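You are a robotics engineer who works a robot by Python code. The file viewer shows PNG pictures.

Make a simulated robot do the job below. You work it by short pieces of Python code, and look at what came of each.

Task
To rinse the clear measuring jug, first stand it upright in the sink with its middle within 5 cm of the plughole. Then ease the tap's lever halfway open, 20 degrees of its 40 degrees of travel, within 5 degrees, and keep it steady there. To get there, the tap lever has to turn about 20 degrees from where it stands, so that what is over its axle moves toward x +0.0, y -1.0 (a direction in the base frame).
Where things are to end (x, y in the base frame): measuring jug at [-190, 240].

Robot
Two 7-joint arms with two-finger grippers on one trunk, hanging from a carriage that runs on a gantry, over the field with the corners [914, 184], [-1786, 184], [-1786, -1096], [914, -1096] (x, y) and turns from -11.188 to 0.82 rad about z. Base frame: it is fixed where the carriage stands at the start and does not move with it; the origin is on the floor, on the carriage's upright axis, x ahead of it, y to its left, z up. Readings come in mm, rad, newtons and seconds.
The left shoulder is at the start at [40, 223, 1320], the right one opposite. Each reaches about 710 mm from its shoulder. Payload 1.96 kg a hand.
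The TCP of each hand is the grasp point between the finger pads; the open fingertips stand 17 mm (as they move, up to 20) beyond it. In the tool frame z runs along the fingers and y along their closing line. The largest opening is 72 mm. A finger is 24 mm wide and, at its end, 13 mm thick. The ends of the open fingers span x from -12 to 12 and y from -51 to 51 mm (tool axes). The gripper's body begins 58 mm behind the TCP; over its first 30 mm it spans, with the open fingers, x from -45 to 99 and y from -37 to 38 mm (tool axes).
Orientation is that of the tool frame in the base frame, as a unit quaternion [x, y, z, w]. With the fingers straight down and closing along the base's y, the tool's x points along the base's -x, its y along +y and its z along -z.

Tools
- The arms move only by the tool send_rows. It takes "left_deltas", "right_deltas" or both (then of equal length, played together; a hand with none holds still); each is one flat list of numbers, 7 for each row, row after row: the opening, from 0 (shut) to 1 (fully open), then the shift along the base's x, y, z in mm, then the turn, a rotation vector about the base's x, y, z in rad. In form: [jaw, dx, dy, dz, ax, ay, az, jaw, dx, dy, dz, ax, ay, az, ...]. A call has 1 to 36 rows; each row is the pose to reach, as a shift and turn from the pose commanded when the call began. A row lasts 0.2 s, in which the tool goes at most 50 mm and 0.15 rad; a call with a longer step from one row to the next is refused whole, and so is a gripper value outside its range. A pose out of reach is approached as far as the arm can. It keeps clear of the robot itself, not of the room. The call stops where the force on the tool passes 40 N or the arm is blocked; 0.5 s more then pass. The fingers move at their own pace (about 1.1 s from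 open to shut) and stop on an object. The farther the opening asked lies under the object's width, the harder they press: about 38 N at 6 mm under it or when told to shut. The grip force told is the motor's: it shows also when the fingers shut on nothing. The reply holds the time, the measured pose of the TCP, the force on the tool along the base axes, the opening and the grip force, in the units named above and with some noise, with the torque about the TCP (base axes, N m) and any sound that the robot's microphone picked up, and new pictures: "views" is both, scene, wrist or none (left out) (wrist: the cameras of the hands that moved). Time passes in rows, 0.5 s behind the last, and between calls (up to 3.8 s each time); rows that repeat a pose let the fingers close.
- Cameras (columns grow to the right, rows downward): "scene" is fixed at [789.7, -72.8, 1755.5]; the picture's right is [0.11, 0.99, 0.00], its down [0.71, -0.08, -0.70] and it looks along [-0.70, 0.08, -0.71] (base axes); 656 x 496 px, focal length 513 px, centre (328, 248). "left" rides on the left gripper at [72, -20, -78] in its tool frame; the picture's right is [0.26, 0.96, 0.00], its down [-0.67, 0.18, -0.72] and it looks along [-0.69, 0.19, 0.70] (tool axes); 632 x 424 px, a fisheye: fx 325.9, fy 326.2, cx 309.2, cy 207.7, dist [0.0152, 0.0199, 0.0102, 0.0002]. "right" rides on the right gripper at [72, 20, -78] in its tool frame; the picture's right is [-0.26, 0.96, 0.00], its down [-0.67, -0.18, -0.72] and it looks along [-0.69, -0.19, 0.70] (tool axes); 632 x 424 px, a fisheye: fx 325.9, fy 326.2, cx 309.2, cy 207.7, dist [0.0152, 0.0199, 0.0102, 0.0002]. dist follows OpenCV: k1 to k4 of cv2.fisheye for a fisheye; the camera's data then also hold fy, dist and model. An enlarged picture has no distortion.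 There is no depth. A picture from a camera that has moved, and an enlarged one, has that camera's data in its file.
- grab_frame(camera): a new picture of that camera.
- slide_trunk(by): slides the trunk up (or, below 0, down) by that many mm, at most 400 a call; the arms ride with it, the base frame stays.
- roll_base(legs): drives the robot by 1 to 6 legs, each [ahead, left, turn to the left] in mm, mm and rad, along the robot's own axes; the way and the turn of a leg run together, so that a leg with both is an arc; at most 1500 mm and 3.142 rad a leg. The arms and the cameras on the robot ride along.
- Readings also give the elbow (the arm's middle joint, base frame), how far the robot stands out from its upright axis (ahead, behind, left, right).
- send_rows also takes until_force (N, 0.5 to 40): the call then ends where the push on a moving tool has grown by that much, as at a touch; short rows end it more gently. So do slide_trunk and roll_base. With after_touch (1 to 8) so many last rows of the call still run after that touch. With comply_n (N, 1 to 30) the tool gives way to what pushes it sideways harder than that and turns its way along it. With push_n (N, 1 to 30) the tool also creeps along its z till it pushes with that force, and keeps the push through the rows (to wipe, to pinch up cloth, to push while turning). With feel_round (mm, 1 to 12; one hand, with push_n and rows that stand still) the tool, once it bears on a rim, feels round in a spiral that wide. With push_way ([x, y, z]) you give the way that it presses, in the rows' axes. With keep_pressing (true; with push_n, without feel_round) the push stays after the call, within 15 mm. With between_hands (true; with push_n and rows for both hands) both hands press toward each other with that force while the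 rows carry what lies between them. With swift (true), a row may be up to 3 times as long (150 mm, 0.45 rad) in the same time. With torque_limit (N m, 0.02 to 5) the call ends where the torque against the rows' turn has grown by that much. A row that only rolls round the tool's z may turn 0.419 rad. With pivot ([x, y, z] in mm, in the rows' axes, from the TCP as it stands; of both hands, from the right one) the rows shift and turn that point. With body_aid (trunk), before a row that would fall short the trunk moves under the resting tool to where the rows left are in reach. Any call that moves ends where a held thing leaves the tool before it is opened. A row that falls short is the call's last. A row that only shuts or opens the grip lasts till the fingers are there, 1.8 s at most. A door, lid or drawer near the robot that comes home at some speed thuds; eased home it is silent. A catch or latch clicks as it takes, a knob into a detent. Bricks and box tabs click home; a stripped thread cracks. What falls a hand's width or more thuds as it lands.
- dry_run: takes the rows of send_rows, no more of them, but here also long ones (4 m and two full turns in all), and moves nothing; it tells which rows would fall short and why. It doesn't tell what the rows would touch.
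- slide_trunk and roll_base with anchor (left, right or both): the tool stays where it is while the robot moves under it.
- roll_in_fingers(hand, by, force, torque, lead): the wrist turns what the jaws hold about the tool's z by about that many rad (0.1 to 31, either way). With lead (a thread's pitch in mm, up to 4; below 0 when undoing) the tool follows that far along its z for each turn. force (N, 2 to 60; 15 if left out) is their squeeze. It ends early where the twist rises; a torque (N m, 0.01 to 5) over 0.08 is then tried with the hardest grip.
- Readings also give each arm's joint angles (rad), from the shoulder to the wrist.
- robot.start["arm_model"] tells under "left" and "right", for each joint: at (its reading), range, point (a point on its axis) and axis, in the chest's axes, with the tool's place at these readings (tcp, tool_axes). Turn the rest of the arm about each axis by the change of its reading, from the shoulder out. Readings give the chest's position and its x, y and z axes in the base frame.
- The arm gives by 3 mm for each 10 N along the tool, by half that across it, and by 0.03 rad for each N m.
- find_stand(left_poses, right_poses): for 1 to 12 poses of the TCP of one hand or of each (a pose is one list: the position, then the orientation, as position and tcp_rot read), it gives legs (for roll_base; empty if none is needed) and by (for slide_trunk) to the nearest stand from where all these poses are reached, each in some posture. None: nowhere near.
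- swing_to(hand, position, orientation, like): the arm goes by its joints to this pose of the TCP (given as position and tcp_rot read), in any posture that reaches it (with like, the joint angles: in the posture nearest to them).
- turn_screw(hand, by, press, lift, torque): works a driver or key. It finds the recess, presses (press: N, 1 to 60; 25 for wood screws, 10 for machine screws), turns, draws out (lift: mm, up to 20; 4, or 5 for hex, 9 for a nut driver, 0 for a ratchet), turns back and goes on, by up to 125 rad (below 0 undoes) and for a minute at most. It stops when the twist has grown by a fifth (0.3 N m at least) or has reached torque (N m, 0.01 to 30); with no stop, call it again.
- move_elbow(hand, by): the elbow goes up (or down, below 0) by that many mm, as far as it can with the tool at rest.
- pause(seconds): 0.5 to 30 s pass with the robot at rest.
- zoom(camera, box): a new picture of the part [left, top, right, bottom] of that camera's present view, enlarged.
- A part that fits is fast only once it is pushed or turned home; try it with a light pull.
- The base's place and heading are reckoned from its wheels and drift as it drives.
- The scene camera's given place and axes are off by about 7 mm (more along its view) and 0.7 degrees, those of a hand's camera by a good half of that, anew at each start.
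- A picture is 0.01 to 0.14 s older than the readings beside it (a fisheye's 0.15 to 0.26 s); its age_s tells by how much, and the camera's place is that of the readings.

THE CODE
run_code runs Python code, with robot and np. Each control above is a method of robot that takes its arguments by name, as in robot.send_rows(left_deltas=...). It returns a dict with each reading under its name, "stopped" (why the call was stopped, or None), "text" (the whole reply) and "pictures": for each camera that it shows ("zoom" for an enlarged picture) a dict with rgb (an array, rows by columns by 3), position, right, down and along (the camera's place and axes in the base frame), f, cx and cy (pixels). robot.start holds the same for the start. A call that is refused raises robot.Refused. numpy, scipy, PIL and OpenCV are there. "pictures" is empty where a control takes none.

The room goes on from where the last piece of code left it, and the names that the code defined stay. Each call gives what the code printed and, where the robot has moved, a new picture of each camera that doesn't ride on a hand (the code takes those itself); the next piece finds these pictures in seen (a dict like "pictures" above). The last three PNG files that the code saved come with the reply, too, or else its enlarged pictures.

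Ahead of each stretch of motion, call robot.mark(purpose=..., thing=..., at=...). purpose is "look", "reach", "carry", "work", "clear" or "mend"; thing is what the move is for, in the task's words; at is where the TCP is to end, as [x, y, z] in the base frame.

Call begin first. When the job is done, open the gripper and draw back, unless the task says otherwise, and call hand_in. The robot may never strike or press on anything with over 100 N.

Request:
begin()

```text
The code runs in /workdir/runs/start0.
time: 0.0
left_position: [298.5, 392.2, 1185.5]
left_tcp_rot: [0.0, 1.0, 0.0, 0.0]
left_ft_force: [-0.2, -0.8, 0.6]
left_wrist_torque: [0.0, 0.02, 0.02]
left_opening: 72.0
left_grasp_force: 0.0
left_joint angles: [2.81, 0.152, -0.59, 2.112, -0.079, -0.67, -0.555]
left_elbow: [141.8, 279.5, 1556.6]
right_position: [437.9, -324.3, 1287.9]
right_tcp_rot: [0.0, 1.0, 0.0, 0.0]
right_ft_force: [-0.5, 0.1, 0.7]
right_wrist_torque: [0.01, 0.01, 0.02]
right_opening: 72.1
right_grasp_force: 0.0
right_joint angles: [2.662, 0.101, -0.257, 1.468, -0.079, -1.183, -0.201]
right_elbow: [181.1, -257.0, 1538.2]
trunk travel left (down, up): [-643.0, 197.0]
robot x, y, heading: [-4.6, -6.2, -0.001]
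stands out: [483.0, 94.0, 444.0, 376.0]
chest position: [-0.2, -0.7, 1320.9]
chest axes: [[1.0, 0.0, 0.0], [0.0, 1.0, 0.0], [0.0, 0.0, 1.0]]
at 0 s; pictures: scene
```

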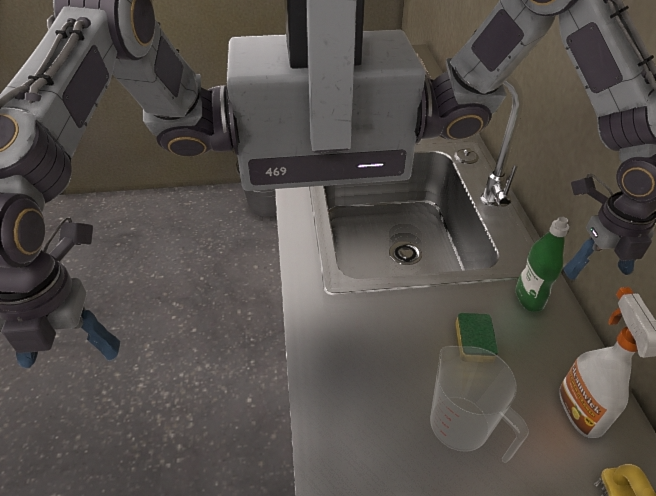

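```python
from PIL import Image
import json
s=robot.start
print(s.keys())
print(s['text'])
print(json.dumps(s['arm_model'],default=lambda o:o.tolist()))
p=s['pictures']['scene']
print({k:v for k,v in p.items() if k!='rgb'})
def save(p,name,scale=1):
    im=Image.fromarray(np.asarray(p['rgb']).astype(np.uint8))
    if scale!=1: im=im.resize((int(im.width*scale),int(im.height*scale)),Image.LANCZOS)
    im.save(name)
z1=robot.zoom(camera='scene',box=[400,320,560,480])['pictures']['zoom']; save(z1,'z1.png')
z2=robot.zoom(camera='scene',box=[430,70,570,220])['pictures']['zoom']; save(z2,'z2.png')
z3=robot.zoom(camera='scene',box=[290,130,540,320])['pictures']['zoom']; save(z3,'z3.png')
for z in (z1,z2,z3): print({k:(v if k!='rgb' else v.shape) for k,v in z.items()})
```

```text
dict_keys(['stopped', 'text', 'time', 'left_position', 'left_tcp_rot', 'left_ft_force', 'left_wrist_torque', 'left_opening', 'left_grasp_force', 'left_joint angles', 'left_elbow', 'right_position', 'right_tcp_rot', 'right_ft_force', 'right_wrist_torque', 'right_opening', 'right_grasp_force', 'right_joint angles', 'right_elbow', 'trunk travel left (down, up)', 'robot x, y, heading', 'stands out', 'chest position', 'chest axes', 'pictures', 'arm_model'])
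time: 0.0
left_position: [298.5, 392.2, 1185.5]
left_tcp_rot: [0.0, 1.0, 0.0, 0.0]
left_ft_force: [-0.2, -0.8, 0.6]
left_wrist_torque: [0.0, 0.02, 0.02]
left_opening: 72.0
left_grasp_force: 0.0
left_joint angles: [2.81, 0.152, -0.59, 2.112, -0.079, -0.67, -0.555]
left_elbow: [141.8, 279.5, 1556.6]
right_position: [437.9, -324.3, 1287.9]
right_tcp_rot: [0.0, 1.0, 0.0, 0.0]
right_ft_force: [-0.5, 0.1, 0.7]
right_wrist_torque: [0.01, 0.01, 0.02]
right_opening: 72.1
right_grasp_force: 0.0
right_joint angles: [2.662, 0.101, -0.257, 1.468, -0.079, -1.183, -0.201]
right_elbow: [181.1, -257.0, 1538.2]
trunk travel left (down, up): [-643.0, 197.0]
robot x, y, heading: [-4.6, -6.2, -0.001]
stands out: [483.0, 94.0, 444.0, 376.0]
chest position: [-0.2, -0.7, 1320.9]
chest axes: [[1.0, 0.0, 0.0], [0.0, 1.0, 0.0], [0.0, 0.0, 1.0]]
{"left": {"at": [2.81015, 0.15254, -0.58922, 2.11115, -0.07837, -0.67021, -0.55484], "range": [[-1.15192, 2.96706], [-0.40143, 2.56563], [-2.56563, 2.56563], [0.03491, 2.51327], [-1.46608, 1.46608], [-2.00713, 2.00713], [-3.00197, 3.00197]], "point": [[40.0, 157.9, 0.0], [40.0, 222.7, 0.0], [65.1, 234.6, 73.1], [144.9, 277.5, 233.8], [262.3, 369.1, 91.7], [299.0, 391.8, 37.3], [299.0, 391.9, -17.7]], "axis": [[0.0, -1.0, 0.0], [-0.9456, 0.0, 0.3253], [-0.3216, -0.1519, -0.9346], [-0.5666, 0.8217, 0.0614], [0.666, 0.4129, 0.6212], [0.5269, -0.8499, -0.0001], [0.0, -0.0001, 1.0]], "slides": [false, false, false, false, false, false, false], "tcp": [299.0, 391.9, -135.7], "tool_axes": [[-1.0, -0.0001, 0.0], [-0.0001, 1.0, 0.0001], [0.0, 0.0001, -1.0]]}, "right": {"at": [2.66198, 0.10193, -0.25639, 1.46817, -0.07889, -1.18351, -0.20019], "range": [[-1.15192, 2.96706], [-0.40143, 2.56563], [-2.56563, 2.56563], [0.03491, 2.51327], [-1.46608, 1.46608], [-2.00713,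 2.00713], [-3.00197, 3.00197]], "point": [[40.0, -157.9, 0.0], [40.0, -222.7, 0.0], [75.9, -230.6, 69.0], [183.1, -256.2, 217.0], [374.7, -311.6, 165.9], [437.7, -324.4, 139.7], [437.7, -324.4, 84.7]], "axis": [[0.0, -1.0, 0.0], [0.8872, 0.0, -0.4614], [0.459, -0.1018, 0.8826], [0.2704, 0.9623, -0.0296], [-0.3699, 0.0754, -0.926], [-0.1994, -0.9799, -0.0002], [0.0002, 0.0001, -1.0]], "slides": [false, false, false, false, false, false, false], "tcp": [437.7, -324.4, -33.3], "tool_axes": [[-1.0, 0.0006, -0.0002], [0.0006, 1.0, 0.0001], [0.0002, 0.0001, -1.0]]}}
{'position': array([ 789.7,  -72.8, 1755.5]), 'right': array([0.114 , 0.9935, 0.    ]), 'down': array([ 0.7079, -0.0812, -0.7016]), 'along': array([-0.697 ,  0.08  , -0.7126]), 'f': 513.2, 'cx': 328.0, 'cy': 248.0, 'age_s': 0.056}
{'position': array([ 789.7,  -72.8, 1755.5]), 'right': array([0.114 , 0.9935, 0.    ]), 'down': array([ 0.7079, -0.0812, -0.7016]), 'along': array([-0.697 ,  0.08  , -0.7126]), 'f': 1591.0, 'cx': -143.2, 'cy': -223.2, 'age_s': 0.056, 'rgb': (496, 656, 3)}
{'position': array([ 789.7,  -72.8, 1755.5]), 'right': array([0.114 , 0.9935, 0.    ]), 'down': array([ 0.7079, -0.0812, -0.7016]), 'along': array([-0.697 ,  0.08  , -0.7126]), 'f': 1697.1, 'cx': -240.7, 'cy': 588.6, 'age_s': 0.056, 'rgb': (496, 656, 3)}
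{'position': array([ 789.7,  -72.8, 1755.5]), 'right': array([0.114 , 0.9935, 0.    ]), 'down': array([ 0.7079, -0.0812, -0.7016]), 'along': array([-0.697 ,  0.08  , -0.7126]), 'f': 1339.8, 'cx': 100.9, 'cy': 308.0, 'age_s': 0.056, 'rgb': (496, 656, 3)}
at 0 s; pictures: z1.png, z2.png, z3.png
```

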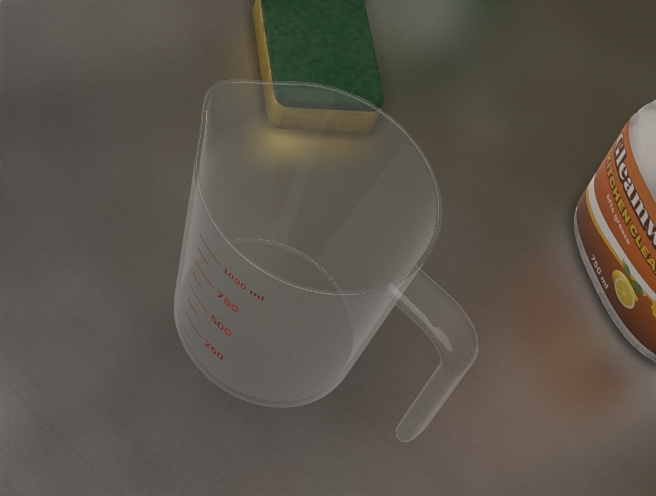

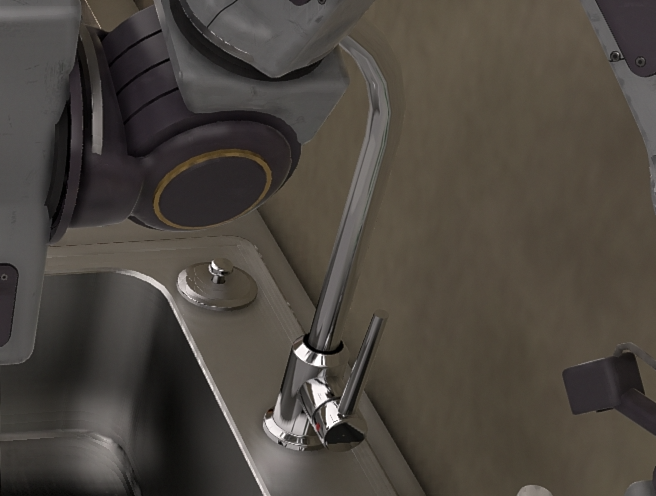

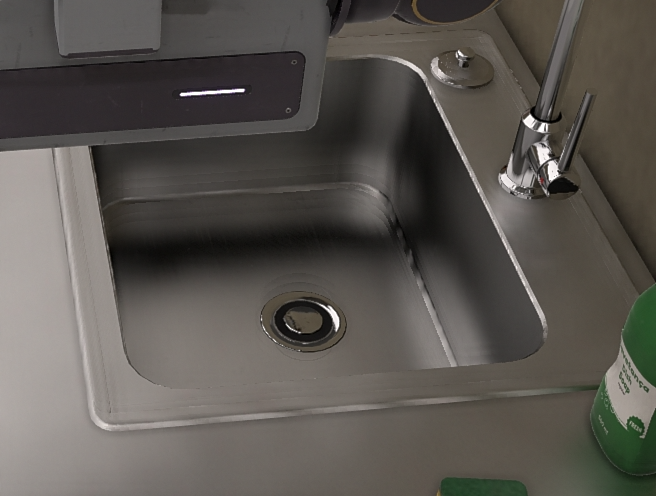

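```python
L0=robot.grab_frame(camera='left')['pictures']['left']; save(L0,'l0.png',1.5)
R0=robot.grab_frame(camera='right')['pictures']['right']; save(R0,'r0.png',1.5)
S0=robot.grab_frame(camera='scene')['pictures']['scene']; save(S0,'s0.png',1.5)
for z in (L0,R0): print({k:(v if k!='rgb' else v.shape) for k,v in z.items()})
```

```text
{'position': array([ 228.4,  371.8, 1262.6]), 'right': array([-0.2617,  0.9651,  0.0013]), 'down': array([0.6754, 0.1822, 0.7146]), 'along': array([ 0.6894,  0.1879, -0.6996]), 'f': 325.9, 'cx': 309.2, 'cy': 207.7, 'fy': 326.2, 'dist': array([0.0152, 0.0199, 0.0102, 0.0002]), 'model': 'fisheye', 'age_s': 0.246, 'rgb': (424, 632, 3)}
{'position': array([ 365.7, -305.1, 1365.3]), 'right': array([ 2.634e-01,  9.647e-01, -6.000e-04]), 'down': array([ 0.674 , -0.1835,  0.7155]), 'along': array([ 0.6902, -0.1888, -0.6986]), 'f': 325.9, 'cx': 309.2, 'cy': 207.7, 'fy': 326.2, 'dist': array([0.0152, 0.0199, 0.0102, 0.0002]), 'model': 'fisheye', 'age_s': 0.193, 'rgb': (424, 632, 3)}
at 0 s; pictures: l0.png, r0.png, s0.png
```

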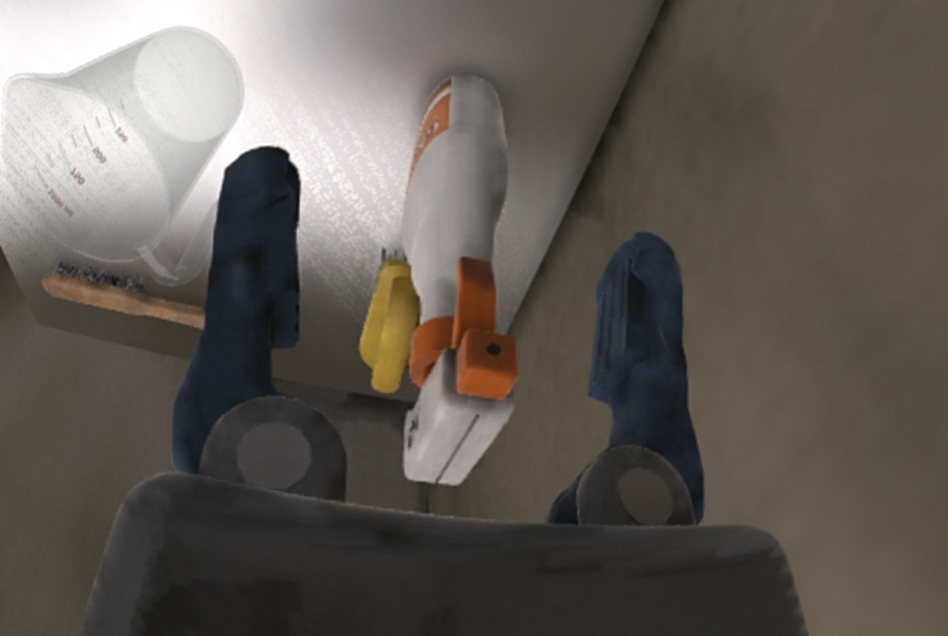

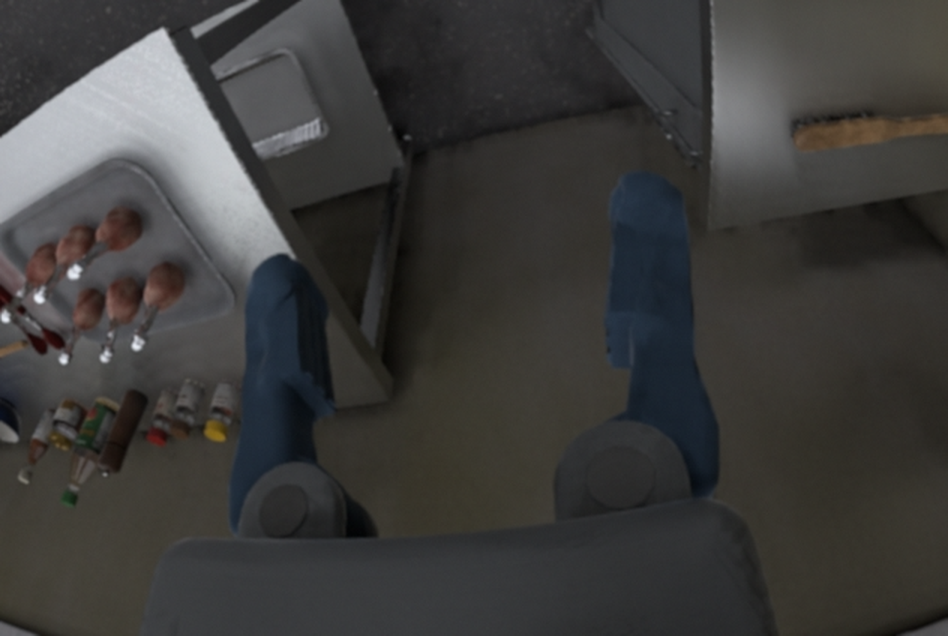

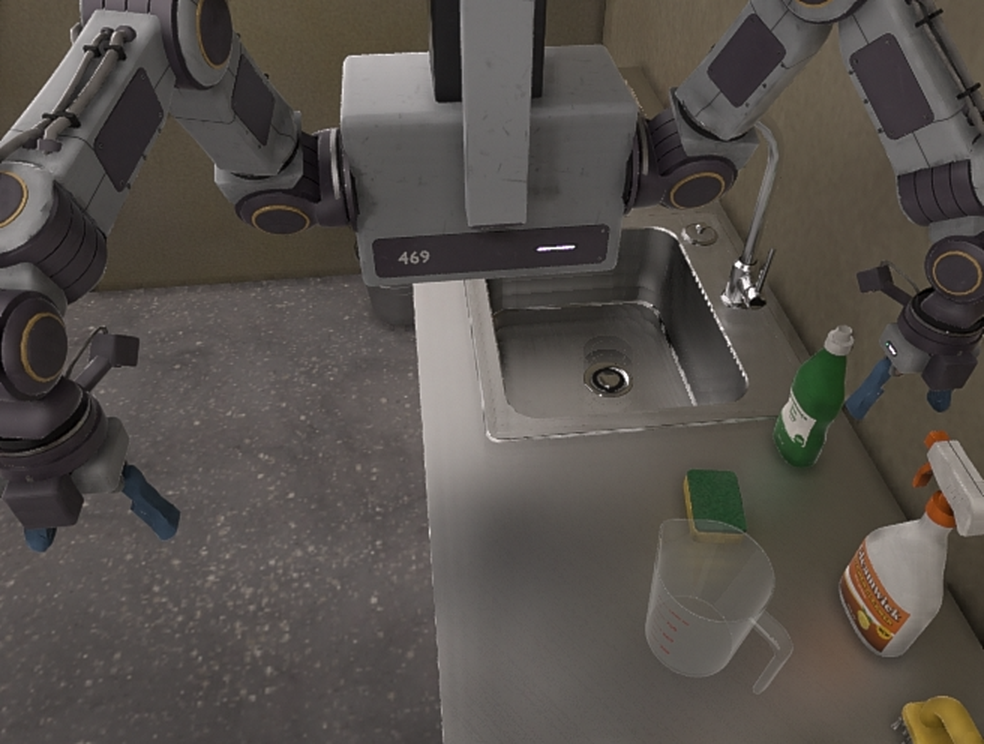

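```python
import cv2
from scipy.spatial.transform import Rotation as Rot
def ray(p,u,v):
    fy=p.get('fy',p['f'])
    x=(u-p['cx'])/p['f']; y=(v-p['cy'])/fy
    if p.get('model')=='fisheye':
        k=p['dist']; td=np.hypot(x,y); t=td
        for i in range(30):
            t=td/(1+k[0]*t**2+k[1]*t**4+k[2]*t**6+k[3]*t**8)
        d=np.array([np.sin(t)*x/td,np.sin(t)*y/td,np.cos(t)])
    else:
        d=np.array([x,y,1.]); d/=np.linalg.norm(d)
    w=d[0]*np.array(p['right'])+d[1]*np.array(p['down'])+d[2]*np.array(p['along'])
    return np.array(p['position'],float), w/np.linalg.norm(w)
def proj(p,P):
    P=np.atleast_2d(P)-np.array(p['position'])
    X=P@np.array(p['right']);Y=P@np.array(p['down']);Z=P@np.array(p['along'])
    fy=p.get('fy',p['f'])
    if p.get('model')=='fisheye':
        k=p['dist']; r=np.hypot(X,Y); t=np.arctan2(r,Z)
        td=t*(1+k[0]*t**2+k[1]*t**4+k[2]*t**6+k[3]*t**8)
        x=td*X/r;y=td*Y/r
    else: x=X/Z;y=Y/Z
    return np.stack([p['cx']+p['f']*x,p['cy']+fy*y],1)
def atz(p,u,v,z):
    o,d=ray(p,u,v); return o+d*(z-o[2])/d[2]
def atax(p,u,v,ax,val):
    o,d=ray(p,u,v); return o+d*(val-o[ax])/d[ax]
def tri(*obs):
    A=np.zeros((3,3));b=np.zeros(3)
    rs=[ray(*o) for o in obs]
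    for o,d in rs:
        M=np.eye(3)-np.outer(d,d);A+=M;b+=M@o
    P=np.linalg.solve(A,b)
    return P,[np.linalg.norm(np.cross(P-o,d)) for o,d in rs]
np.set_printoptions(precision=3,suppress=True)
zl=robot.zoom(camera='left',box=[0,0,200,210])['pictures']['zoom']; save(zl,'zl.png',1.5)
print({k:(v if k!='rgb' else v.shape) for k,v in zl.items()})
save(z1,'z1.png',1.5)
# plughole
o,d=ray(z3,303,320)
for z in (650,700,720,740,760): print(atz(z3,303,320,z))
```

```text
{'position': array([ 228.4,  371.8, 1262.6]), 'right': array([-0.262,  0.965,  0.001]), 'down': array([0.675, 0.182, 0.715]), 'along': array([ 0.689,  0.188, -0.7  ]), 'f': 528.6, 'cx': 815.6, 'cy': 586.9, 'age_s': 0.246, 'rgb': (632, 632, 3)}
[-245.952  279.565  650.   ]
[-199.112  263.628  700.   ]
[-180.375  257.253  720.   ]
[-161.639  250.878  740.   ]
[-142.902  244.504  760.   ]
at 0 s; pictures: zl.png, z1.png
```

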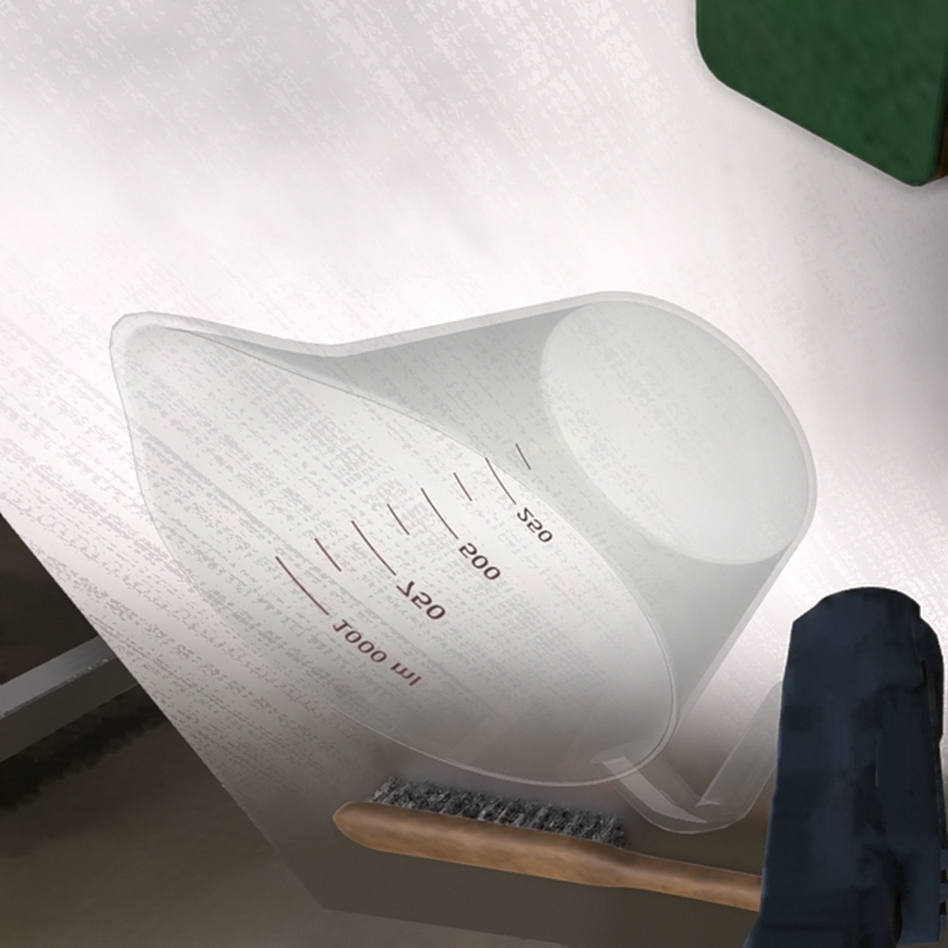

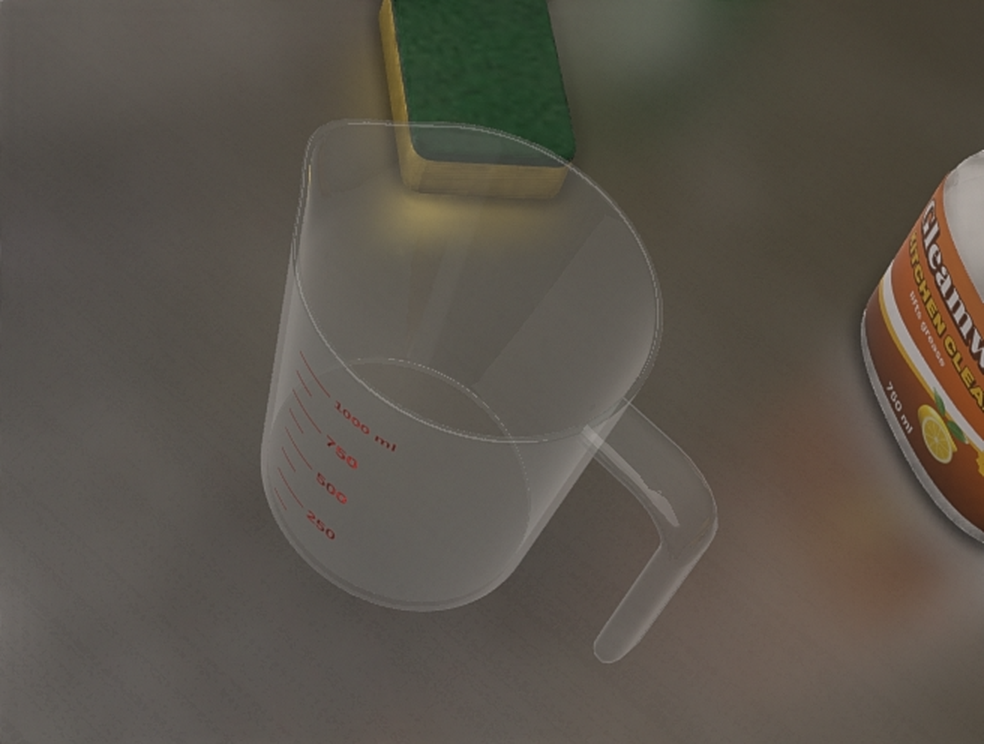

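```python
def T(a,b): 
    P,e=tri((z1,a[0]/1.5,a[1]/1.5),(zl,b[0]/1.5,b[1]/1.5)); return P,np.round(e,1)
print('spout',T((322,124),(116,318)))
print('1000',T((327,397),(328,614)))
print('1000 other',T((301,351),(277,557)))
print('750',T((319,433),(393,574)))
print('250',T((302,508),(516,504)))
print('l',T((393,448),(417,680)))
print('handle root',T((607,414),(622,760)))
print('handle corner',T((695,525),(712,822)))
from scipy.optimize import least_squares
def fitcirc(sets,x0):
    def res(x):
        r=[]
        for p,pts in sets:
            for u,v in pts:
                P=atz(p,u/1.5,v/1.5,x[2]); r.append(np.hypot(*(P[:2]-x[:2]))-x[3])
        return r
    s=least_squares(res,x0); return s.x,np.round(s.fun,1)
rim1=[(480,128),(570,165),(630,225),(662,310),(650,370),(610,418),(520,442),(430,425),(350,372),(303,300)]
rim2=[(400,408),(500,465),(600,558),(660,650),(677,715),(650,765),(570,786),(450,765),(330,715),(240,650),(185,585)]
print(fitcirc([(z1,rim1),(zl,rim2)],[380,200,1040,60]))
b1=[(263,480),(285,540),(340,590),(420,611),(480,597),(510,570)]
b2=[(615,291),(680,305),(750,350),(800,420),(817,480),(805,530)]
print(fitcirc([(z1,b1),(zl,b2)],[380,200,900,50]))
```

```text
spout (array([ 335.394,  159.567, 1053.76 ]), array([11.9, 11.9]))
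1000 (array([ 424.633,  140.242, 1027.262]), array([11.2, 11.2]))
1000 other (array([ 407.085,  136.053, 1027.851]), array([11.6, 11.6]))
750 (array([ 423.847,  141.71 , 1000.63 ]), array([11.6, 11.6]))
250 (array([422.486, 145.527, 940.253]), array([11.7, 11.7]))
l (array([ 444.968,  156.24 , 1026.992]), array([11.1, 11.1]))
handle root (array([ 450.049,  222.875, 1041.138]), array([10.1, 10.1]))
handle corner (array([ 485.061,  241.048, 1030.216]), array([10.2, 10.2]))
(array([ 399.869,  191.761, 1052.977,   61.431]), array([ -7.5,  -0.6,   4.6,   9.5,  10.7,  10.6,   6.4,   1.7,  -4.2,
        -9.6,   6.6,   3.6,  -2.1,  -6.5,  -7.8, -10.1, -11.4,  -7.3,
         1.4,   5.7,   6.4]))
(array([398.233, 192.33 , 943.834,  68.656]), array([-12.8,  -2. ,   4.9,   7. ,   5.1,   1. ,   0.7,   5.2,   7. ,
         2.8,  -4. , -15.1]))
at 0 s; pictures: none, as the robot has not moved
```

```python
from PIL import ImageDraw
def over(p,name,pts=(),lines=(),scale=1.5):
    im=Image.fromarray(np.asarray(p['rgb']).astype(np.uint8)); im=im.resize((int(im.width*scale),int(im.height*scale)),Image.LANCZOS)
    d=ImageDraw.Draw(im)
    for P in pts:
        u,v=proj(p,P)[0]*scale; d.ellipse([u-2.5,v-2.5,u+2.5,v+2.5],outline=(255,0,0))
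    for Ls in lines:
        q=proj(p,np.array(Ls))*scale; d.line([tuple(a) for a in q],fill=(0,255,0))
    im.save(name)
za=robot.zoom(camera='scene',box=[550,165,656,290])['pictures']['zoom']
zb=robot.zoom(camera='scene',box=[0,210,140,380])['pictures']['zoom']
def tipsl(c):
    out=[]
    for sg in(-1,1):
        out.append([np.array(c)+[x,sg*y,-17] for x,y in[(-12,36),(12,36),(12,51),(-12,51),(-12,36)]])
    return out
over(za,'za.png',pts=[L0['position']],lines=tipsl(s['left_position']))
over(zb,'zb.png',pts=[R0['position']],lines=tipsl(s['right_position']))
over(L0,'l0.png',lines=tipsl(s['left_position']))
```

```text
at 0 s; pictures: za.png, zb.png, l0.png
```

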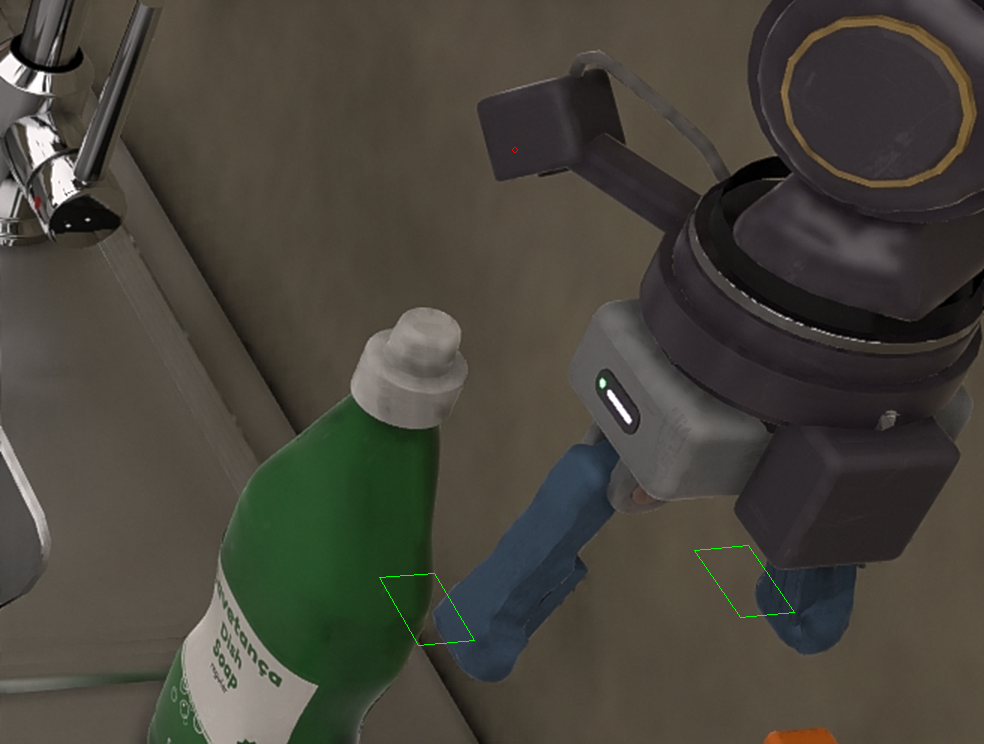

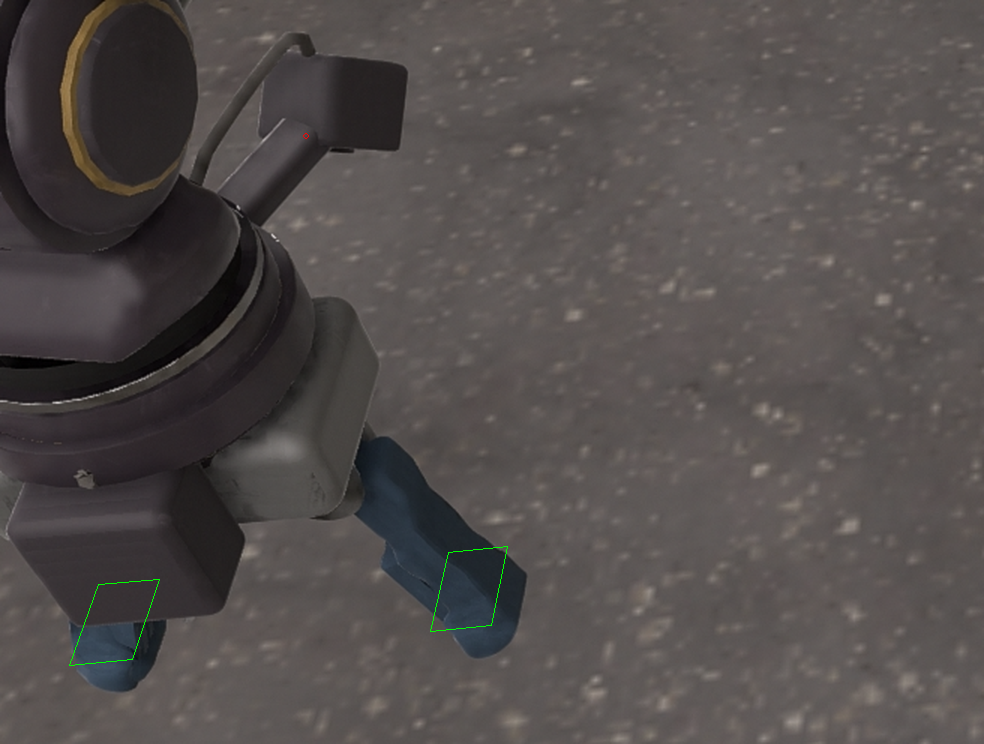

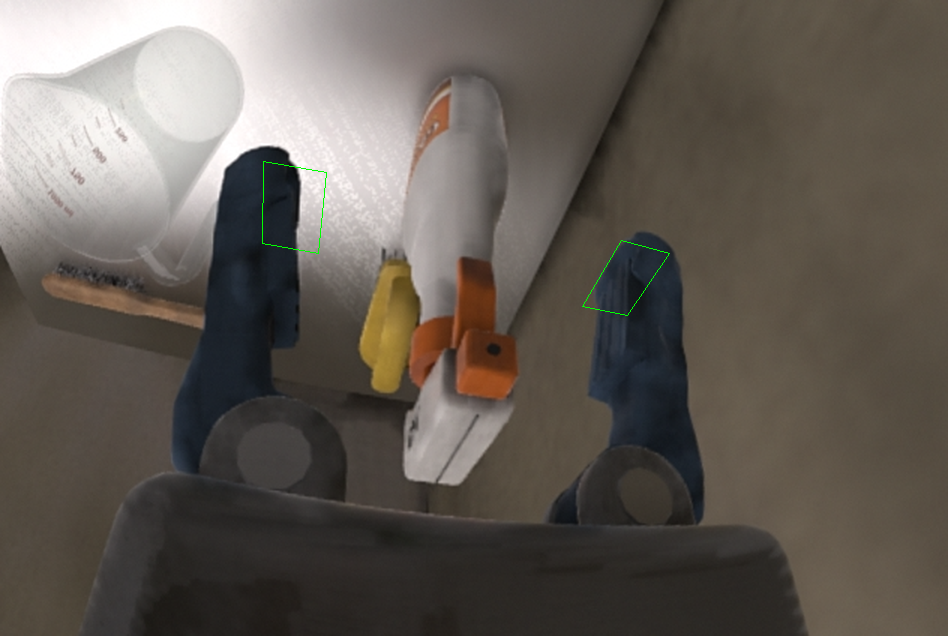

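```python
z4=robot.zoom(camera='scene',box=[460,145,543,215])['pictures']['zoom']; save(z4,'z4.png',1.5)
z5=robot.zoom(camera='scene',box=[140,0,520,220])['pictures']['zoom']; save(z5,'z5.png',1.5)
save(z3,'z3.png',1.5)
for z in (za,zb,z4,z5): print(z['f'],z['cx'],z['cy'])
```

```text
2036.5 -645.5 329.3
1497.5 957.0 110.9
3636.7 -901.4 729.8
886.0 324.5 428.1
at 0 s; pictures: z4.png, z5.png, z3.png
```

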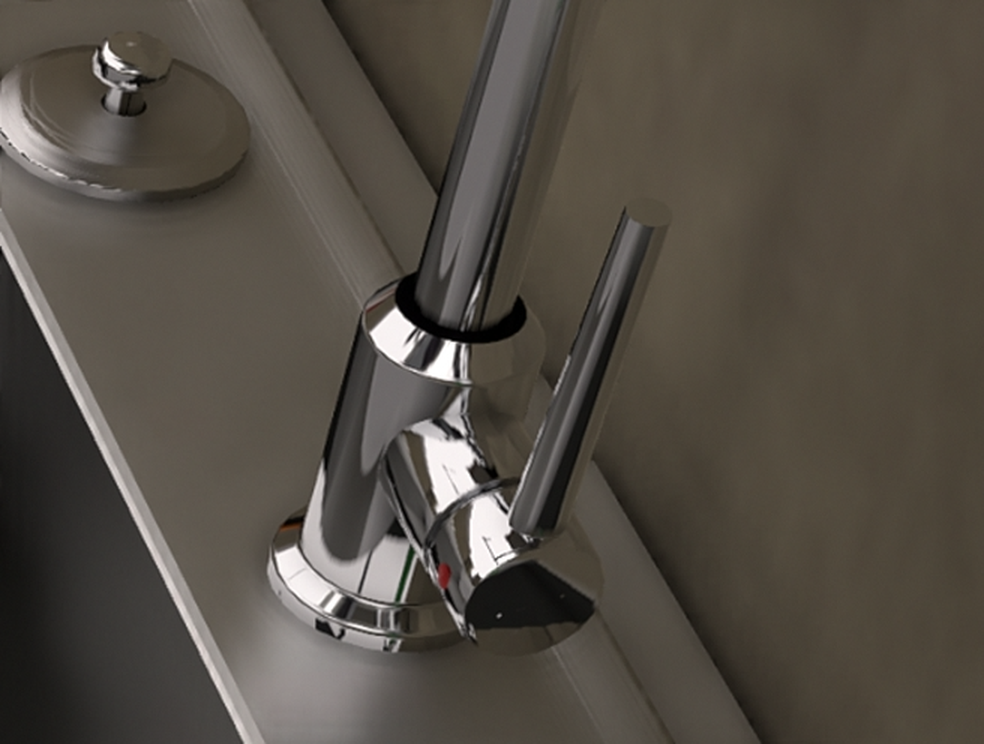

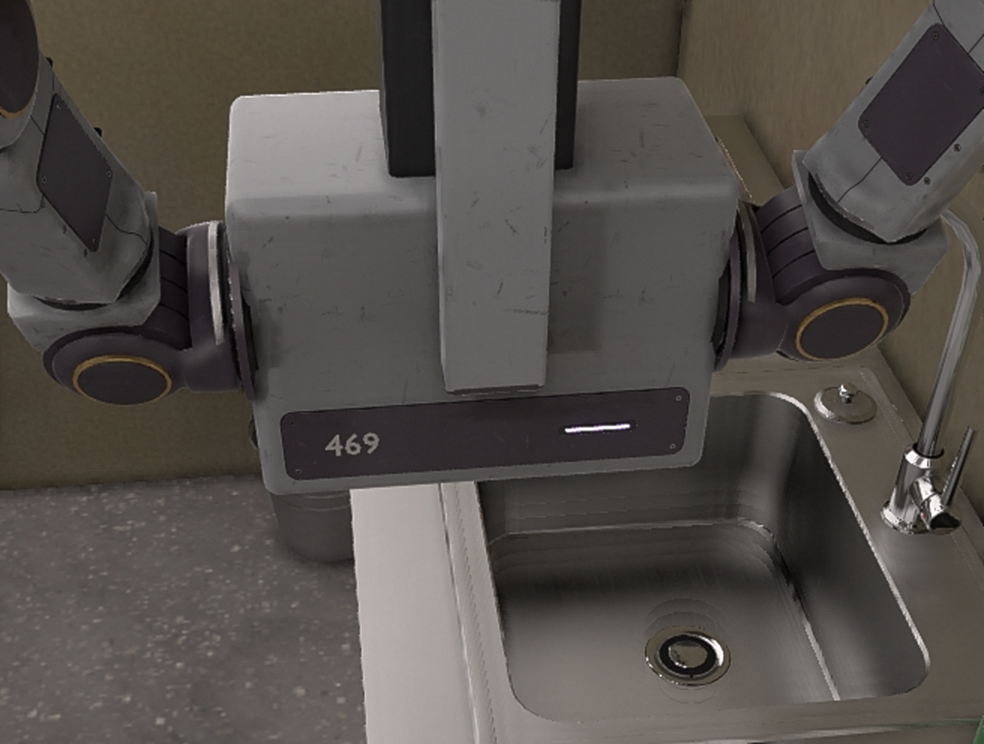

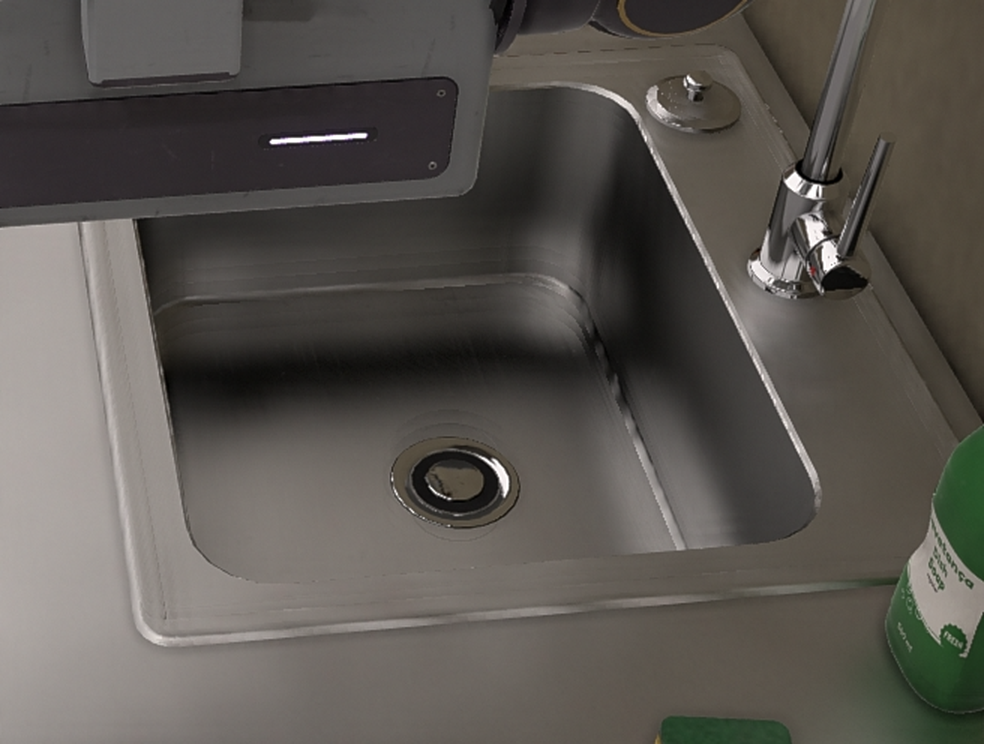

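```python
def corr(p,c):
    q=dict(p); Rm=np.stack([p['right'],p['down'],p['along']],1)
    q['position']=np.array(p['position'])+Rm@c[:3]
    R2=Rm@Rot.from_rotvec(np.radians(c[3:6])).as_matrix()
    q['right'],q['down'],q['along']=R2.T
    return q
ch=np.array(s['chest position'])
def ang(p,uv,P):
    o,d=ray(p,uv[0]/1.5,uv[1]/1.5); e=(P-o); e/=np.linalg.norm(e); return (e-d)*1000  # mrad
pairs=[((322,124),(116,318),4),((327,397),(328,614),1.5),((301,351),(277,557),1.5),((319,433),(393,574),1.5),((302,508),(516,504),1.5),((393,448),(417,680),2)]
def res(x):
    cs,cl=x[:6],x[6:12]; a,b,zs=x[12:15]
    r=list(cs/[7,7,10,.7,.7,.7])+list(cl/[3,3,4,.4,.4,.4])
    A,B,Z5,Z3,Z1,SS=[corr(p,cs) for p in(za,zb,z5,z3,z1,S0)]; ZL=corr(zl,cl)
    lp=np.array(s['left_position']);rp=np.array(s['right_position'])
    r+=list(ang(A,(478,645),lp+[0,-44,-15])/4)+list(ang(A,(800,616),lp+[0,44,-15])/4)
    r+=list(ang(B,(485,615),rp+[0,44,-15])/5)+list(ang(B,(120,648),rp+[0,-44,-15])/5)
    r+=list(ang(Z5,(842,329),ch+[40,222.7,0]+a*np.array([.9456,0,-.3253]))/1.5)
    r+=list(ang(Z5,(122,379),ch+[40,-222.7,0]+a*np.array([.8872,0,-.4614]))/1.5)
    r+=list(ang(A,(878,101),ch+[299,391.8,37.3]+b*np.array([.5269,-.8499,0]))/2.5)
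    r+=list(ang(B,(130,95),ch+[437.7,-324.4,139.7]+b*np.array([.1994,.9799,0]))/4)
    r+=list(ang(Z3,(455,482),np.array([-190,240,zs]))/3)
    for u,v,w in pairs:
        o1,d1=ray(Z1,u[0]/1.5,u[1]/1.5);o2,d2=ray(ZL,v[0]/1.5,v[1]/1.5)
        n=np.cross(d1,d2);n/=np.linalg.norm(n); r.append((o1-o2)@n/w)
    for p,u,v,ax in[(SS,(414,290),(443,740),0),(Z3,(80,230),(137,620),0),(Z3,(170,646),(890,584),1),(Z3,(745,20),(980,420),0),(Z3,(650,150),(815,475),0)]:
        d1=ray(p,u[0]/1.5,u[1]/1.5)[1];d2=ray(p,v[0]/1.5,v[1]/1.5)[1]
        n=np.cross(d1,d2);n/=np.linalg.norm(n); r.append(n[ax]/0.004)
    return np.array(r)
sol=least_squares(res,np.r_[np.zeros(12),35,35,720]); print(sol.x); print(np.round(sol.fun,1))
CS,CL=sol.x[:6],sol.x[6:12]
Z1,ZL,Z3,Z4,Z2,SS=corr(z1,CS),corr(zl,CL),corr(z3,CS),corr(z4,CS),corr(z2,CS),corr(S0,CS)
def T(a,b): 
    P,e=tri((Z1,a[0]/1.5,a[1]/1.5),(ZL,b[0]/1.5,b[1]/1.5)); return P,np.round(e,1)
print('spout',T((322,124),(116,318)))
print('handle root',T((607,414),(622,760)))
print('handle corner',T((695,525),(712,822)))
print(fitcirc([(Z1,rim1),(ZL,rim2)],[380,200,1040,60]))
print(fitcirc([(Z1,b1),(ZL,b2)],[380,200,900,50]))
i1=[(345,363),(390,359),(450,378),(505,428),(528,490)]; i2=[(542,380),(560,325),(615,303),(560,450),(640,530),(735,564),(790,545),(808,480)]
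print(fitcirc([(Z1,i1),(ZL,i2)],[380,200,900,50]))
```

```text
[ -7.504   2.297   7.274   1.008  -0.166   0.006   0.932   0.972   3.108
  -0.1     0.195  -0.058  45.613  34.163 743.684]
[-1.1  0.3  0.7  1.4 -0.2  0.   0.3  0.3  0.8 -0.3  0.5 -0.1  0.3  0.2
 -0.2  0.4  0.3 -0.1  0.3  0.4 -0.4  0.3  0.4 -0.5 -0.3 -0.2  0.4  0.3
 -0.2 -0.3  0.   0.1  0.  -0.4  0.1  0.4 -0.3 -0.9 -0.  -0.3  0.1 -0.4
 -0.2  0.2  0.  -0.   0.7 -0.4 -1.   1.9]
spout (array([ 329.719,  156.688, 1056.402]), array([0.7, 0.7]))
handle root (array([ 441.128,  221.531, 1045.03 ]), array([0.5, 0.5]))
handle corner (array([ 475.047,  239.722, 1034.4  ]), array([0.1, 0.1]))
(array([ 392.546,  191.016, 1055.398,   59.627]), array([-1. , -0.7, -0.7,  0.3,  0.6,  1.1, -0. , -0.4, -0.9, -1.1,  1.1,
        0.9, -0.6, -0.6,  1.1,  0.7, -1.4, -1.9,  1.5,  2. ,  0.1]))
(array([390.643, 192.016, 906.567,  49.376]), array([-0.2,  0.4,  0.1, -0.4, -0. , -0.2,  0. , -0.3,  0.3, -0.2,  0.1,
        0.4]))
(array([391.428, 192.05 , 912.727,  47.867]), array([-0.1,  0.3,  0.3, -0.2, -0.8, -0.3, -0.3, -0.3,  1.3, -0.9, -0.1,
        0.8,  0.3]))
at 0 s; pictures: none, as the robot has not moved
```

```python
def A(p,u,v,ax,val): return atax(p,u/1.5,v/1.5,ax,val)
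print('sink rim',[A(Z3,u,v,2,905) for u,v in[(137,225),(187,520),(270,583),(760,544),(815,480),(640,130),(520,87)]])
print('wall',[A(Z3,u,v,2,903) for u,v in[(745,20),(980,420)]])
print('front',[A(SS,u,v,2,903) for u,v in[(414,290),(443,740)]])
tb=A(Z4,385,570,2,907); print('tap base',tb)
for nm,u,v in[('collar',461,305)]: print(nm,A(Z4,u,v,0,tb[0]),A(Z4,u,v,1,tb[1]))
for u,v in [(322,340),(350,230),(378,130),(378,95),(365,62),(345,42)]: print('pipe',atax(Z2,u,v,0,tb[0]))
for nm,u,v in[('lever top',648,212),('lever root',537,522),('hub end',535,603)]: print(nm,A(Z4,u,v,1,tb[1]))
print('soap',A(SS,797,448,2,905), 'spray',A(SS,880,620,2,905))
sb=A(SS,797,448,2,905); print(A(SS,843,330,1,sb[1]))
# handle in its plane
C=np.array([392,191.3,0]); a=np.radians(30); eh=np.array([np.cos(a),np.sin(a),0]); et=np.array([-np.sin(a),np.cos(a),0])
def inplane(p,u,v,off=0):
    o,d=ray(p,u/1.5,v/1.5); P=o+d*((C+off*et-o)@et)/(d@et); return np.round([(P-C)@eh,P[2]],1)
for u,v,off in[(587,428,-9),(627,400,9),(662,535,-9),(705,480,9),(717,520,9),(607,650,0)]: print(u,v,inplane(Z1,u,v,off))
print(A(Z1,587,428,2,1046),A(Z1,627,400,2,1046))
LL=corr(L0,CL)
print('spray nozzle',tri((SS,937/1.5,440/1.5),(LL,493/1.5,355/1.5)))
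```

```text
sink rim [array([-300.186,   30.915,  905.   ]), array([-19.482,  30.008, 905.   ]), array([ 34.854,  70.429, 905.   ]), array([ 37.113, 355.025, 905.   ]), array([ -9.649, 404.451, 905.   ]), array([-369.08 ,  402.821,  905.   ]), array([-432.51 ,  330.224,  905.   ])]
wall [array([-504.865,  526.2  ,  903.   ]), array([-50.349, 524.067, 903.   ])]
front [array([-292.452,  -98.346,  903.   ]), array([473.281, -98.47 , 903.   ])]
tap base [-201.125  456.299  907.   ]
collar [-201.125  456.57   986.308] [-200.626  456.299  986.693]
pipe [-201.125  454.835  989.142]
pipe [-201.125  452.595 1085.101]
pipe [-201.125  452.574 1163.816]
pipe [-201.125  445.674 1190.124]
pipe [-201.125  430.389 1214.682]
pipe [-201.125  413.093 1229.663]
lever top [-133.42   456.299 1060.152]
lever root [-139.875  456.299  970.182]
hub end [-130.375  456.299  954.136]
soap [132.92  427.986 905.   ] spray [396.6   421.752 905.   ]
[ 125.447  427.986 1121.334]
587 428 [  57.2 1047.6]
627 400 [  58.3 1047.3]
662 535 [  91.6 1031.8]
705 480 [  89.9 1044. ]
717 520 [  98.7 1031.5]
607 650 [ 91.7 934.8]
[ 445.25  212.74 1046.  ] [ 437.374  228.818 1046.   ]
spray nozzle (array([ 340.618,  412.886, 1166.081]), [np.float64(0.35172996971525544), np.float64(0.3517299697155534)])
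at 0 s; pictures: none, as the robot has not moved
```

```python
AM=s['arm_model']['left']
def fk(q):
    R=np.eye(3);t=np.zeros(3);pts=[]
    for i in range(7):
        p=np.array(AM['point'][i]);ax=np.array(AM['axis'][i]);ax=ax/np.linalg.norm(ax)
        pts.append(R@p+t)
        Ri=Rot.from_rotvec(ax*(q[i]-AM['at'][i])).as_matrix()
        t=t+R@(p-Ri@p);R=R@Ri
    return R@np.array(AM['tcp'])+t,R@np.array(AM['tool_axes']).T,np.array(pts)
lo,hi=np.array(AM['range']).T
def ik(P,Rm,q0,base):
    Rb=Rot.from_euler('z',base[3]).as_matrix(); Pc=Rb.T@(P-np.array(base[:3])); Rc=Rb.T@Rm
    def r(q):
        p,R,_=fk(q); return np.r_[p-Pc,300*Rot.from_matrix(R@Rc.T).as_rotvec(),2*(q-q0)]
    so=least_squares(r,np.clip(q0,lo+1e-3,hi-1e-3),bounds=(lo,hi))
    pts=fk(so.x)[2]@Rb.T+np.array(base[:3])
    return so.x,np.linalg.norm(so.fun[:6]),pts
Rdown=Rot.from_quat([0,1,0,0])
def Ryaw(deg,pitch=0): # hand heading deg, fingers leaning forward by pitch from straight down
    return Rot.from_euler('z',deg,degrees=True)*Rot.from_euler('y',-pitch,degrees=True)*Rdown
G=C+88*eh+[0,0,1030]
q,e,pts=ik(G,Ryaw(30).as_matrix(),np.array(AM['at']),[0,0,1321,0]); print(G,q,e,pts[3])
qg=q
for base in ([0,-230,1321,.8],[-50,-250,1321,.8],[50,-230,1321,.8]):
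  print(base)
  for hd in (0,-30):
    q=qg.copy()
    Rb=Rot.from_euler('z',base[3]); P0=Rb.apply(G+[0,0,70])+[base[0],base[1],0]; y0=30+np.degrees(base[3])
    P1=np.array([-190+88*np.cos(np.radians(hd)),240+88*np.sin(np.radians(hd)),865])
    for t in np.linspace(0,1,12):
        q,e,pts=ik(P0+(P1-P0)*t,Ryaw(y0+(hd-y0)*t).as_matrix(),q,base)
    print(' sink',hd,P0,q,round(e,1),pts[3],pts[5])
    P2=np.array([-138,456,1043.])
    for t in np.linspace(0,1,12):
        q,e,pts=ik(P1+(P2-P1)*t,Ryaw(hd+(120-hd)*t,45*t).as_matrix(),q,base)
    print(' lever',q,round(e,1),pts[3],pts[5])
```

```text
[ 468.21  235.3  1030.  ] [ 2.019  0.065  0.053  1.399  0.093 -0.619  0.434] 0.03780576865903653 [ 286.412  237.968 1408.842]
[0, -230, 1321, 0.8]
 sink 0 [ 157.411  269.809 1100.   ] [ 1.567  0.329 -0.421  1.63  -0.423  0.058 -1.153] 0.0 [ -30.758  194.154 1294.609] [-101.943  239.933 1038.002]
 lever [ 2.006  0.571 -0.139  1.454  0.571  0.169  0.589] 0.0 [ -89.776  203.749 1387.678] [ -76.791  350.016 1165.272]
 sink -30 [ 157.411  269.809 1100.   ] [ 1.532  0.245 -0.471  1.794 -0.495  0.235 -1.674] 0.0 [ -12.718  184.678 1286.55 ] [-113.725  195.932 1038.001]
 lever [ 2.01   0.597 -0.106  1.45   0.598  0.183  0.561] 0.0 [ -95.545  204.824 1387.033] [ -76.792  350.017 1165.274]
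[-50, -250, 1321, 0.8]
 sink 0 [ 107.411  249.809 1100.   ] [ 1.568  0.24  -0.384  1.507 -0.385 -0.056 -1.017] 0.0 [ -59.032  163.793 1294.501] [-101.955  239.926 1038.002]
 lever [ 1.887  0.464 -0.058  1.252  0.621  0.017  0.617] 0.0 [-106.549  180.6   1366.907] [ -76.793  350.011 1165.271]
 sink -30 [ 107.411  249.809 1100.   ] [ 1.558  0.138 -0.444  1.695 -0.449  0.125 -1.515] 0.0 [ -37.511  150.691 1292.627] [-113.739  195.924 1038.001]
 lever [ 1.887  0.489 -0.016  1.245  0.652  0.035  0.583] 0.0 [-111.756  182.265 1366.17 ] [ -76.793  350.011 1165.273]
[50, -230, 1321, 0.8]
 sink 0 [ 207.411  269.809 1100.   ] [ 1.541  0.456 -0.469  1.628 -0.483  0.077 -1.282] 0.0 [ -13.574  204.863 1289.447] [-101.933  239.94  1038.002]
 lever [ 2.074  0.694 -0.224  1.488  0.491  0.235  0.479] 0.0 [ -75.816  206.006 1392.06 ] [ -76.786  350.024 1165.276]
 sink -30 [ 207.411  269.809 1100.   ] [ 1.494  0.39  -0.519  1.783 -0.566  0.251 -1.828] 0.0 [   0.545  199.001 1278.861] [-113.713  195.941 1038.001]
 lever [ 2.082  0.718 -0.197  1.485  0.514  0.245  0.452] 0.0 [ -81.403  206.244 1391.472] [ -76.787  350.024 1165.279]
at 0 s; pictures: none, as the robot has not moved
```

```python
from math import comb
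cur={'p':np.array(s['left_position']),'R':Rot.from_quat(s['left_tcp_rot']),'jaw':1.0}
def bez(ctrl,t):
    n=len(ctrl)-1; return sum(comb(n,i)*t**i*(1-t)**(n-i)*np.array(c,float) for i,c in enumerate(ctrl))
def ease(t): return 0.5-0.5*np.cos(np.pi*t)
def plan(ctrl,R1,jaw,n,rspan=(0,1),jspan=(0,1)):
    ctrl=[cur['p']]+list(ctrl)
    ts=np.linspace(0,1,200);ps=np.array([bez(ctrl,t) for t in ts]);L=np.r_[0,np.cumsum(np.linalg.norm(np.diff(ps,axis=0),axis=1))]
    rv=(R1*cur['R'].inv()).as_rotvec();out=[]
    for i in range(1,n+1):
        e=ease(i/n);t=np.interp(e*L[-1],L,ts) if L[-1]>0 else e
        er=ease(np.clip((i/n-rspan[0])/(rspan[1]-rspan[0]),0,1)); ej=np.clip((i/n-jspan[0])/(jspan[1]-jspan[0]),0,1)
        out.append((cur['jaw']+(jaw-cur['jaw'])*ej,bez(ctrl,t),Rot.from_rotvec(rv*er)*cur['R']))
    return out
def rows(poses):
    r=[]
    for j,p,R in poses: r+=[float(j)]+[float(a) for a in p-cur['p']]+[float(a) for a in (R*cur['R'].inv()).as_rotvec()]
    return r
def show(r):
    for k in ('stopped','time','left_position','left_tcp_rot','left_ft_force','left_wrist_torque','left_opening','left_grasp_force','left_joint angles','left_elbow','chest position','robot x, y, heading'): print(k,r.get(k))
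    for l in r['text'].split('\n'):
        if not l.startswith(('left_','right_','time','chest','robot x','stands','trunk')): print(l)
def go(poses,**kw):
    r=robot.send_rows(left_deltas=rows(poses),**kw)
    if r['stopped'] is None: cur['jaw'],cur['p'],cur['R']=poses[-1]
    else: cur['p']=np.array(r['left_position']);cur['R']=Rot.from_quat(r['left_tcp_rot'])
    show(r); return r
ps=plan([(295,280,1200),(G[0],G[1],1200),(G[0],G[1],1095)],Ryaw(30),0.7,12,rspan=(0.15,0.95))
print(robot.dry_run(left_deltas=rows(ps))['text'])
robot.mark(purpose='reach',thing='measuring jug',at=[float(a) for a in G])
r=go(ps,views='wrist')
L1=r['pictures']['left']; 
def jugl(C,ztop=1055,zb=905,a=30):
    th=np.linspace(0,2*np.pi,60);a=np.radians(a);eh=np.array([np.cos(a),np.sin(a),0]);et=np.array([-eh[1],eh[0],0]);C=np.array([C[0],C[1],0])
    return [[C+[60*np.cos(t),60*np.sin(t),ztop] for t in th],[C+[49.5*np.cos(t),49.5*np.sin(t),zb] for t in th]]+[[C+rr*eh+o*et+[0,0,ztop+dz] for rr,dz in[(58,-8),(90,-11),(98,-24),(95,-120)]] for o in(-9,9)]
over(corr(L1,CL),'l1.png',lines=jugl(C)); save(L1,'l1b.png',1.5)
```

```text
every row is in reach
stopped None
time 3.0
left_position [467.5, 235.0, 1094.4]
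left_tcp_rot [-0.26, 0.966, 0.0, -0.001]
left_ft_force [0.4, 0.7, 0.0]
left_wrist_torque [0.04, 0.02, 0.0]
left_opening 50.0
left_grasp_force 0.0
left_joint angles [2.21, 0.045, 0.014, 1.484, 0.049, -0.73, 0.464]
left_elbow [265.7, 232.4, 1454.2]
chest position [-0.2, -0.7, 1320.9]
robot x, y, heading [-4.6, -6.2, -0.001]
left joints allow a turn about the tool's z of: [4.189, -3.316]
at 3 s; pictures: scene, l1.png, l1b.png
```

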